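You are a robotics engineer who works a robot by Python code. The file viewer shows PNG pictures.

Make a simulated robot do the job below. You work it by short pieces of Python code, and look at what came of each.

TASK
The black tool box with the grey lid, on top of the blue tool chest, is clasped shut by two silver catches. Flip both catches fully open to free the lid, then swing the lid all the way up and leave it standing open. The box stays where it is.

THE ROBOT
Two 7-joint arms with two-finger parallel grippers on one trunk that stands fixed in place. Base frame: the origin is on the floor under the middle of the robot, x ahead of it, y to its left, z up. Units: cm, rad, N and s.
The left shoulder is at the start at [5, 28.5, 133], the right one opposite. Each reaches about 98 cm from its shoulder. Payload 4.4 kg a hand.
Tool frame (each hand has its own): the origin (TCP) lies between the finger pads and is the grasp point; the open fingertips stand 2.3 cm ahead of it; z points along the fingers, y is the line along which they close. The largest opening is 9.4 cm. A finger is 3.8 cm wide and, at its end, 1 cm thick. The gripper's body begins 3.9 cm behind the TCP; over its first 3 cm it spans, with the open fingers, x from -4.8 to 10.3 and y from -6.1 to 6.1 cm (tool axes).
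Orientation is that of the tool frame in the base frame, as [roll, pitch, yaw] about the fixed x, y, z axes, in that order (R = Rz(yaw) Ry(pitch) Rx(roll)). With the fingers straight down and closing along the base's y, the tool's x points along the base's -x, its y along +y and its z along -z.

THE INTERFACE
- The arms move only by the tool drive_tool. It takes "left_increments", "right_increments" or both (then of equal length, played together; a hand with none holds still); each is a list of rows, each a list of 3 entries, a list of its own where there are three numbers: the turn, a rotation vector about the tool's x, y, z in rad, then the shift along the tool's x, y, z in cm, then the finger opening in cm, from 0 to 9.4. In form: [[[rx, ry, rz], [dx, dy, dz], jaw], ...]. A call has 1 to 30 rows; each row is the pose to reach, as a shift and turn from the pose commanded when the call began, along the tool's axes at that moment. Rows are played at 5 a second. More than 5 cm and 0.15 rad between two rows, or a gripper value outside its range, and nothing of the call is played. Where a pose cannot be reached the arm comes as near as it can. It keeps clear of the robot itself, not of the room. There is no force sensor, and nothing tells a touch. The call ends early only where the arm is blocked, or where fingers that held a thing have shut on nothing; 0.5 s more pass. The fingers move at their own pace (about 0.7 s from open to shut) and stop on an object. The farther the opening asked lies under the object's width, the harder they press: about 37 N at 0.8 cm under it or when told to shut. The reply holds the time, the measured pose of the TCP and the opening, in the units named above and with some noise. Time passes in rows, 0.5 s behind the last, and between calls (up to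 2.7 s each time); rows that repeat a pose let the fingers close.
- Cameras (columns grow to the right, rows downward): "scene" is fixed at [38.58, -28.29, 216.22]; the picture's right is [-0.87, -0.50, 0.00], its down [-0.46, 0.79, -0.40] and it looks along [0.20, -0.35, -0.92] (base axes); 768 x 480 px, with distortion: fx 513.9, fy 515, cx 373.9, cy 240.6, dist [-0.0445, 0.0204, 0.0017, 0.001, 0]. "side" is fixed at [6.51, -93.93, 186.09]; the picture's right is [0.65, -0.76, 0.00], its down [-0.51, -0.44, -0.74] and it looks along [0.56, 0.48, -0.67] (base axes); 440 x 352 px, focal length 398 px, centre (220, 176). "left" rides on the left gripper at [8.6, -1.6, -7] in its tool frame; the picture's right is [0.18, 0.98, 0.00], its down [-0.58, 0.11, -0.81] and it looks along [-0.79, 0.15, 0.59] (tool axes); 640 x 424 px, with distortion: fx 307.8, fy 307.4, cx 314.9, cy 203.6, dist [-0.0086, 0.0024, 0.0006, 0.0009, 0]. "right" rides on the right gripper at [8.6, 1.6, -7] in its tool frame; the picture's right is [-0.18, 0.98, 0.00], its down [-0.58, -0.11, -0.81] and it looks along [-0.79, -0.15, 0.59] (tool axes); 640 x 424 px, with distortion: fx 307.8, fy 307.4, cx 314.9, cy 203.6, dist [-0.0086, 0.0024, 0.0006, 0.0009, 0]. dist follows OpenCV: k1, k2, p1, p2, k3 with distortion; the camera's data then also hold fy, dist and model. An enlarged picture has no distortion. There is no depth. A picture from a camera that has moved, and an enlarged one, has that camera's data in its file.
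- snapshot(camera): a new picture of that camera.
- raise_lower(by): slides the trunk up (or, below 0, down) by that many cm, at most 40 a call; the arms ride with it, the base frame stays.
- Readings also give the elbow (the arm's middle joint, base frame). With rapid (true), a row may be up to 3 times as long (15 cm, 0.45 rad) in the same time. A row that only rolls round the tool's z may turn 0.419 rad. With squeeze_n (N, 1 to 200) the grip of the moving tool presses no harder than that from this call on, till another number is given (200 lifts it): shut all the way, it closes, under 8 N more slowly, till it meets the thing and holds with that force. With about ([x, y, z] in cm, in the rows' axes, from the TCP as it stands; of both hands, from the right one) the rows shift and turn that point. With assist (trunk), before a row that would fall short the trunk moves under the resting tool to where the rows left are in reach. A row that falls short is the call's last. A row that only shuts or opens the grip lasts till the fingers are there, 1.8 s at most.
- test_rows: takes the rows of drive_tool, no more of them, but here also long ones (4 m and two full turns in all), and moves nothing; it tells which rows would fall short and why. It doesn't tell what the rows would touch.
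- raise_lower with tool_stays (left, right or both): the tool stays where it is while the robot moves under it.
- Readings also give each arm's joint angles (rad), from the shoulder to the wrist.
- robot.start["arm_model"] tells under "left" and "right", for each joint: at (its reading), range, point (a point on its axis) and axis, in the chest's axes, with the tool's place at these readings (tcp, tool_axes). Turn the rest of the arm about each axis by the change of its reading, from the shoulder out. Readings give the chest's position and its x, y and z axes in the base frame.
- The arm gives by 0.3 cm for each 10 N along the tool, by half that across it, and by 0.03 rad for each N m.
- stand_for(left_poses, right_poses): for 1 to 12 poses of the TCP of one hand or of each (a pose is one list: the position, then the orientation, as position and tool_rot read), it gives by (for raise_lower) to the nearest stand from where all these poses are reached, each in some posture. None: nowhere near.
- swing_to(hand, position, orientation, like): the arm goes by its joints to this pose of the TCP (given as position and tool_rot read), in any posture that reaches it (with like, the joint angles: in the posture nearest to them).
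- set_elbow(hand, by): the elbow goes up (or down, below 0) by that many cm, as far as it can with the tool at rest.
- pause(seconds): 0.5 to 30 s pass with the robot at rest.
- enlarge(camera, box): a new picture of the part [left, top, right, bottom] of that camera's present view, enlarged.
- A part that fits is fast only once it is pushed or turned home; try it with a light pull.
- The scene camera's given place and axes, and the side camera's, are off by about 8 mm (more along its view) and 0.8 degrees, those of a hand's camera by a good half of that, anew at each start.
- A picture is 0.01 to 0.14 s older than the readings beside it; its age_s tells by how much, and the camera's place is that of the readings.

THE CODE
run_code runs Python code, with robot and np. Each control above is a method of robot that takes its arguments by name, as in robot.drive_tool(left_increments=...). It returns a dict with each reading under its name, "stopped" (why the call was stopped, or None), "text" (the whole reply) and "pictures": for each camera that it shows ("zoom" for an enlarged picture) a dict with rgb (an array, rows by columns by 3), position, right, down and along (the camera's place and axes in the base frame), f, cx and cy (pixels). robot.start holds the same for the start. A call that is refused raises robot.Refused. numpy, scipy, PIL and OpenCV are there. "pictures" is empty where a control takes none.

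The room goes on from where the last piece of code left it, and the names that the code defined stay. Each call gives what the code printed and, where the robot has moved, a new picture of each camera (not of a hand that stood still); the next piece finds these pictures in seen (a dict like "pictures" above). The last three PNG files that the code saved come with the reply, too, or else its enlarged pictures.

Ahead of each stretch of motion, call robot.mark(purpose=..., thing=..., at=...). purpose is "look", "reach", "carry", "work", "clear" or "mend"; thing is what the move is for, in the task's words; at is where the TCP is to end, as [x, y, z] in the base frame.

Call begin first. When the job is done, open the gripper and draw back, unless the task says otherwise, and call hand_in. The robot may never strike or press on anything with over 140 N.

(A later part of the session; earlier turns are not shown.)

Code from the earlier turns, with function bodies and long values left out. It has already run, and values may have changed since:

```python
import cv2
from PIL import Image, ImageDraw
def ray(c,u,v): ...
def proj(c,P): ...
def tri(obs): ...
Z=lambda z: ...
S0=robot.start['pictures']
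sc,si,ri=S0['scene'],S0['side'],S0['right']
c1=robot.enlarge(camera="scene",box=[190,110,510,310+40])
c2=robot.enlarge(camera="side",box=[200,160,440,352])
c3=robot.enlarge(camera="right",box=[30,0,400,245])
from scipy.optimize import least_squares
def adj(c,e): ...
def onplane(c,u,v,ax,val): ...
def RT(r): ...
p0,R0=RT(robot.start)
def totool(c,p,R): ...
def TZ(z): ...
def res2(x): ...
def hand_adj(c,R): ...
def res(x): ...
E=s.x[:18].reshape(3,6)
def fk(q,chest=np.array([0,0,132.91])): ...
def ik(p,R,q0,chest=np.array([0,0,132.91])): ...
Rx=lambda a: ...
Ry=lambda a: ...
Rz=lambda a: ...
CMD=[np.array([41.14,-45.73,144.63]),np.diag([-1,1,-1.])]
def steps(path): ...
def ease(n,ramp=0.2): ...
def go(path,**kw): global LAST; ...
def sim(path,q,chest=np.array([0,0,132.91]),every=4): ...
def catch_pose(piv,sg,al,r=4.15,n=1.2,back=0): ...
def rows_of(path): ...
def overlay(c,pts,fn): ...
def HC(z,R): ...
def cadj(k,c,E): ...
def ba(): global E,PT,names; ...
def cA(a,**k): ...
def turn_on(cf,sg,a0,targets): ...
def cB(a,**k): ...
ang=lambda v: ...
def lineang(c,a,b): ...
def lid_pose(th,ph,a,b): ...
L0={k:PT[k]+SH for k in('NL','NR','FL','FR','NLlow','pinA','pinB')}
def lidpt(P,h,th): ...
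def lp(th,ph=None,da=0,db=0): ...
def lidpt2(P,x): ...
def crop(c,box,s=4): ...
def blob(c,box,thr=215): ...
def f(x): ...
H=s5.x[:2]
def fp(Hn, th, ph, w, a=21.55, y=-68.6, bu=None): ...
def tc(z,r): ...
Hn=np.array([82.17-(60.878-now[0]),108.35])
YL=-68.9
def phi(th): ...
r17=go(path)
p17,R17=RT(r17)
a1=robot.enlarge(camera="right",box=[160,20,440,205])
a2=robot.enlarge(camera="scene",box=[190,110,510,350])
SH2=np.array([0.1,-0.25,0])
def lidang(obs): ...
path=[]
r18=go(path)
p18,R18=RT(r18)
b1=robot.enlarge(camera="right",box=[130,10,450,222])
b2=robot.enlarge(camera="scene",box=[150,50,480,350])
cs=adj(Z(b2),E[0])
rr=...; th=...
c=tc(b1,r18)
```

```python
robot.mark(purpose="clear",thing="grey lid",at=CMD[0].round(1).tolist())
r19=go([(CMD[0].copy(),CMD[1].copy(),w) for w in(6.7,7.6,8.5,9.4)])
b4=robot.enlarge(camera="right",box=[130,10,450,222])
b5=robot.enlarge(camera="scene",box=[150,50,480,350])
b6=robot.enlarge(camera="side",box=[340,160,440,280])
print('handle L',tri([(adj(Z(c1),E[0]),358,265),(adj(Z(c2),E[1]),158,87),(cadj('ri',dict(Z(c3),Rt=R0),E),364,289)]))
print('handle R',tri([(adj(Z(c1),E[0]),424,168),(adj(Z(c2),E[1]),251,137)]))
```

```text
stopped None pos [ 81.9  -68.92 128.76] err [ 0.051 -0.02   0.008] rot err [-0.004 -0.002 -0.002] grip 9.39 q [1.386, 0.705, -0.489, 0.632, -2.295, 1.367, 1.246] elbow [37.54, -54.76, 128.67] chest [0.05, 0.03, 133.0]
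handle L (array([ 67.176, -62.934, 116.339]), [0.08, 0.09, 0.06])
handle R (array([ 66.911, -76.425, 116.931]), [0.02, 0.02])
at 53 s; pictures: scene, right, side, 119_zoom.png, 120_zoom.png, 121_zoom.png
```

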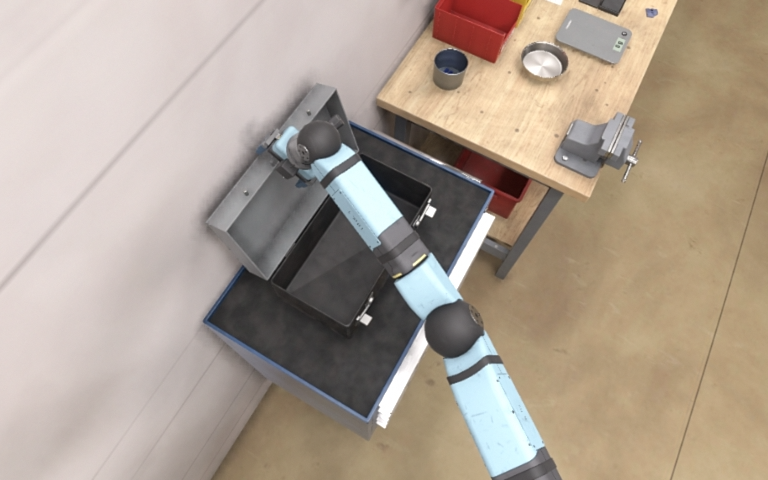

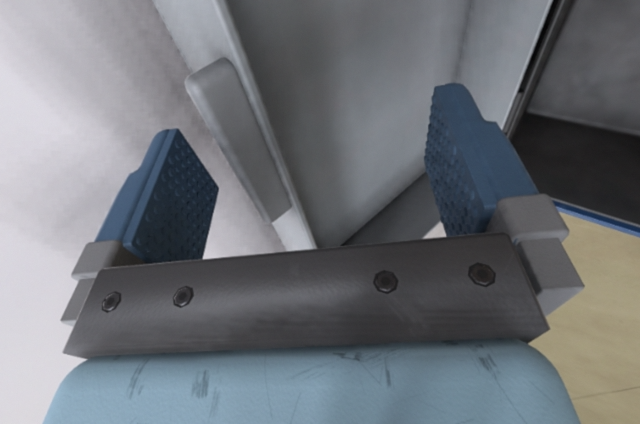

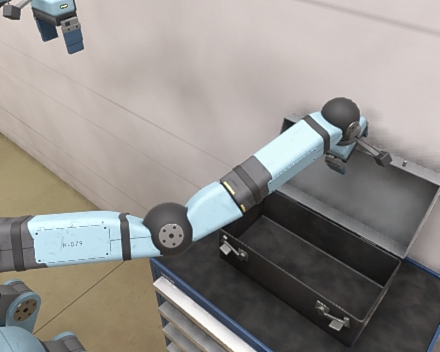

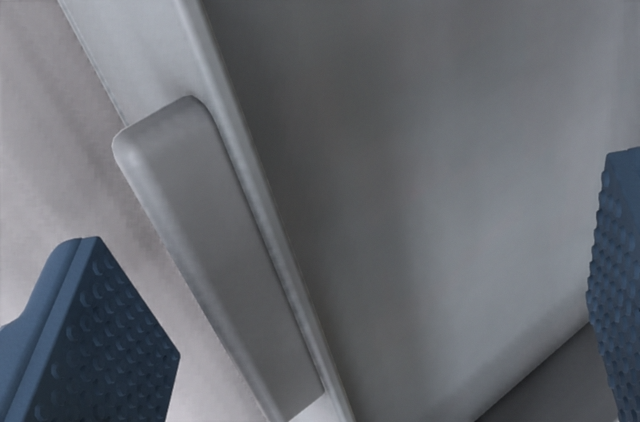

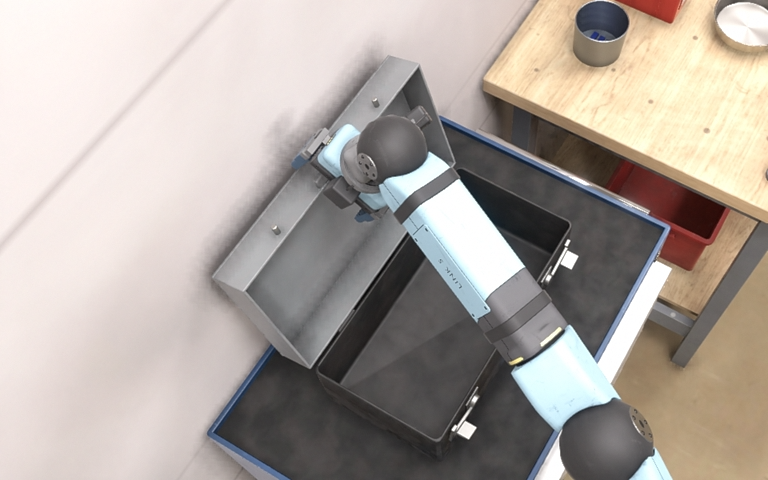

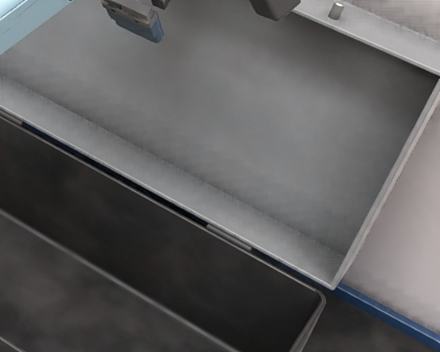

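```python
a,Ra=CMD[0].copy(),CMD[1].copy()
end=np.array([62,-64,141.]);c_=a-11*Ra[:,2]
path=[((1-s_)**2*a+2*s_*(1-s_)*c_+s_**2*end,Ra,9.4) for s_ in ease(12,0.3)]
print(robot.test_rows(right_increments=rows_of(path))['text'])
robot.mark(purpose="clear",thing="grey lid",at=end.tolist())
r20=go(path)
e1=robot.enlarge(camera="scene",box=[150,50,480,350])
e2=robot.enlarge(camera="side",box=[205,210,285,274])
e3=robot.enlarge(camera="side",box=[285,270,365,334])
print('wall foot',onplane(adj(sc,E[0]),212,478,2,0),onplane(adj(sc,E[0]),272,385,2,0),onplane(adj(si,E[1]),0,135,2,0),onplane(adj(si,E[1]),150,249,2,0),onplane(S0['left'],430,0,2,0),onplane(S0['left'],639,47,2,0))
```

```text
every row is in reach
stopped None pos [ 61.94 -64.19 140.94] err [-0.06 -0.19 -0.06] rot err [-0.004  0.    -0.003] grip 9.39 q [1.112, 1.038, -0.258, 1.484, -2.077, 1.805, 1.625] elbow [25.59, -64.41, 124.99] chest [0.02, 0.07, 132.88]
wall foot [89.843  5.738  0.   ] [ 89.54  -34.994   0.   ] [ 87.417 205.422   0.   ] [88.975 30.77   0.   ] [88.185 51.348  0.   ] [ 87.835 165.793   0.   ]
at 56 s; pictures: scene, right, side, 125_zoom.png, 126_zoom.png, 127_zoom.png
```

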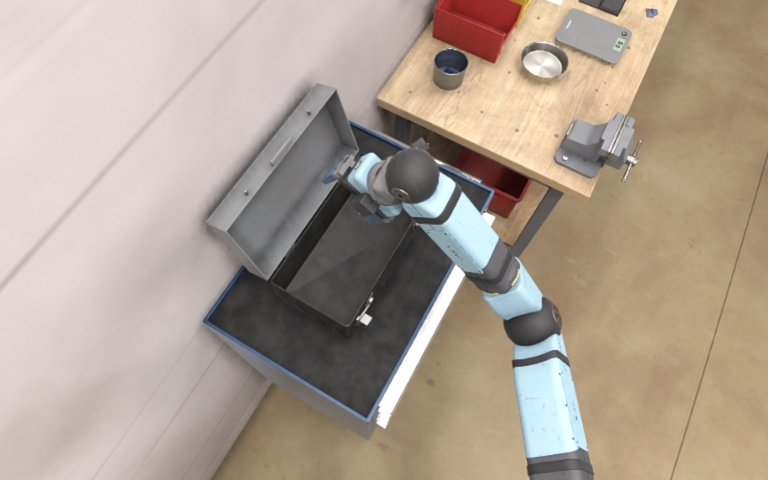

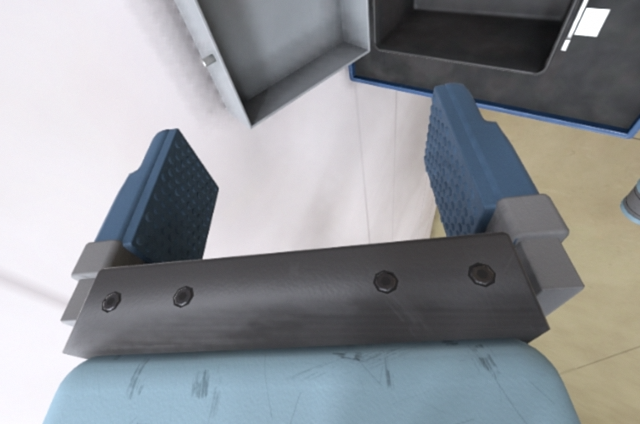

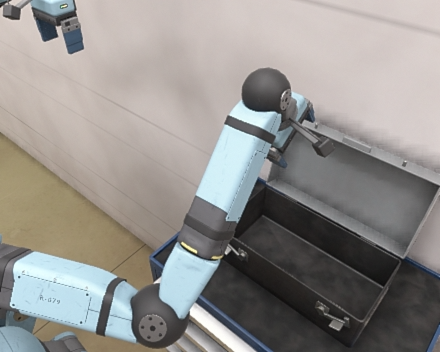

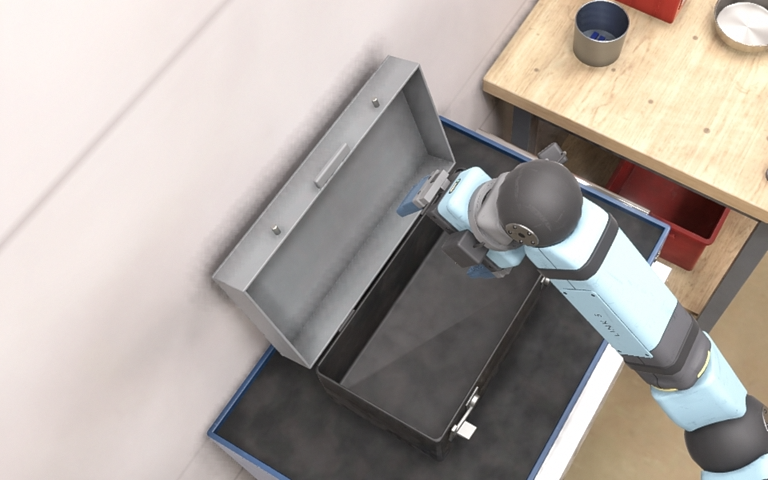

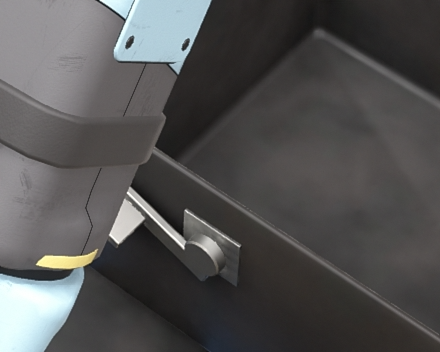

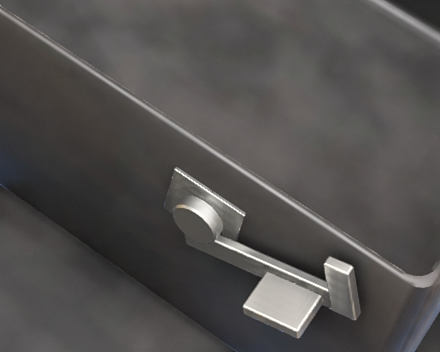

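```python
cs=adj(sc,E[0]);cd=adj(si,E[1]);cr=cadj('ri',dict(ri,Rt=R0),E);p20,R20=RT(r20);cn=cadj('ri',HC(seen['right'],R20),E)
def rect(c,xw,ys,zs):
    Y,Zz=np.meshgrid(ys,zs);P=np.stack([np.full(Y.shape,xw),Y,Zz],-1).reshape(-1,3)-c['position']
    q=np.stack([P@c['right'],P@c['down'],P@c['along']],-1)
    K=np.array([[c['f'],0,c['cx']],[0,c.get('fy',c['f']),c['cy']],[0,0,1.]])
    uv=cv2.projectPoints(q,np.zeros(3),np.zeros(3),K,np.array(c.get('dist',np.zeros(5)),float))[0].reshape(*Y.shape,2).astype('float32')
    g=np.array(c['rgb']).astype('float32').mean(2);g=g-cv2.GaussianBlur(g,(0,0),5)
    return cv2.remap(g,uv[...,0],uv[...,1],cv2.INTER_LINEAR)
ys=np.arange(20,-60,-0.25);zs=np.arange(170,20,-0.25)
ims=[rect(c,90,ys,zs) for c in(cs,cd,cr,cn)]
Image.fromarray(np.clip(128+10*np.hstack(ims),0,255).astype('uint8')).save('o1.png')
from scipy.signal import find_peaks
for nm,im,c in zip('scene side r0 rnow'.split(),ims,(cs,cd,cr,cn)):
    pr=-np.median(im[:,100:210],axis=1);k,_=find_peaks(pr,prominence=1.5);print(nm,c['position'],zs[k],pr[k].round(1))
```

```text
scene [ 38.953 -28.633 216.629] [95.   87.   74.5  46.75 34.75] [5.2 0.  9.6 0.2 5.6]
side [  6.58  -93.997 185.932] [94.75 87.5  74.25 64.25 58.   55.5 ] [ 5.8 -0.4  9.1 20.5 -4.4 13.6]
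r0 [ 32.613 -43.881 151.707] [139.75 136.   123.   120.75 115.75 112.5   94.5   74.    44.75  34.  ] [ 6.2  0.7  0.6 12.5  0.3  4.7  1.7  8.8  0.4  6.8]
rnow [ 56.372 -72.497 145.748] [152.75 148.25 142.25 132.5   94.5   74.    67.5 ] [1.8 1.2 0.9 1.  5.7 6.7 0.4]
at 56 s; pictures: o1.png
```

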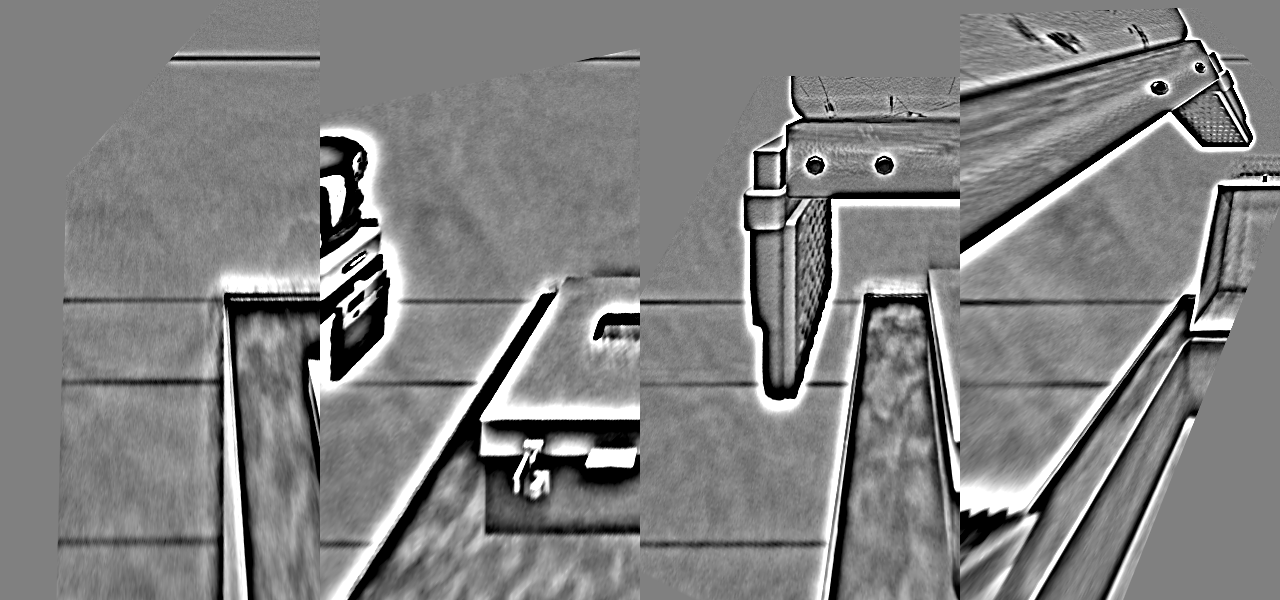

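Request:
hand_in()

```text
Handed in.
```

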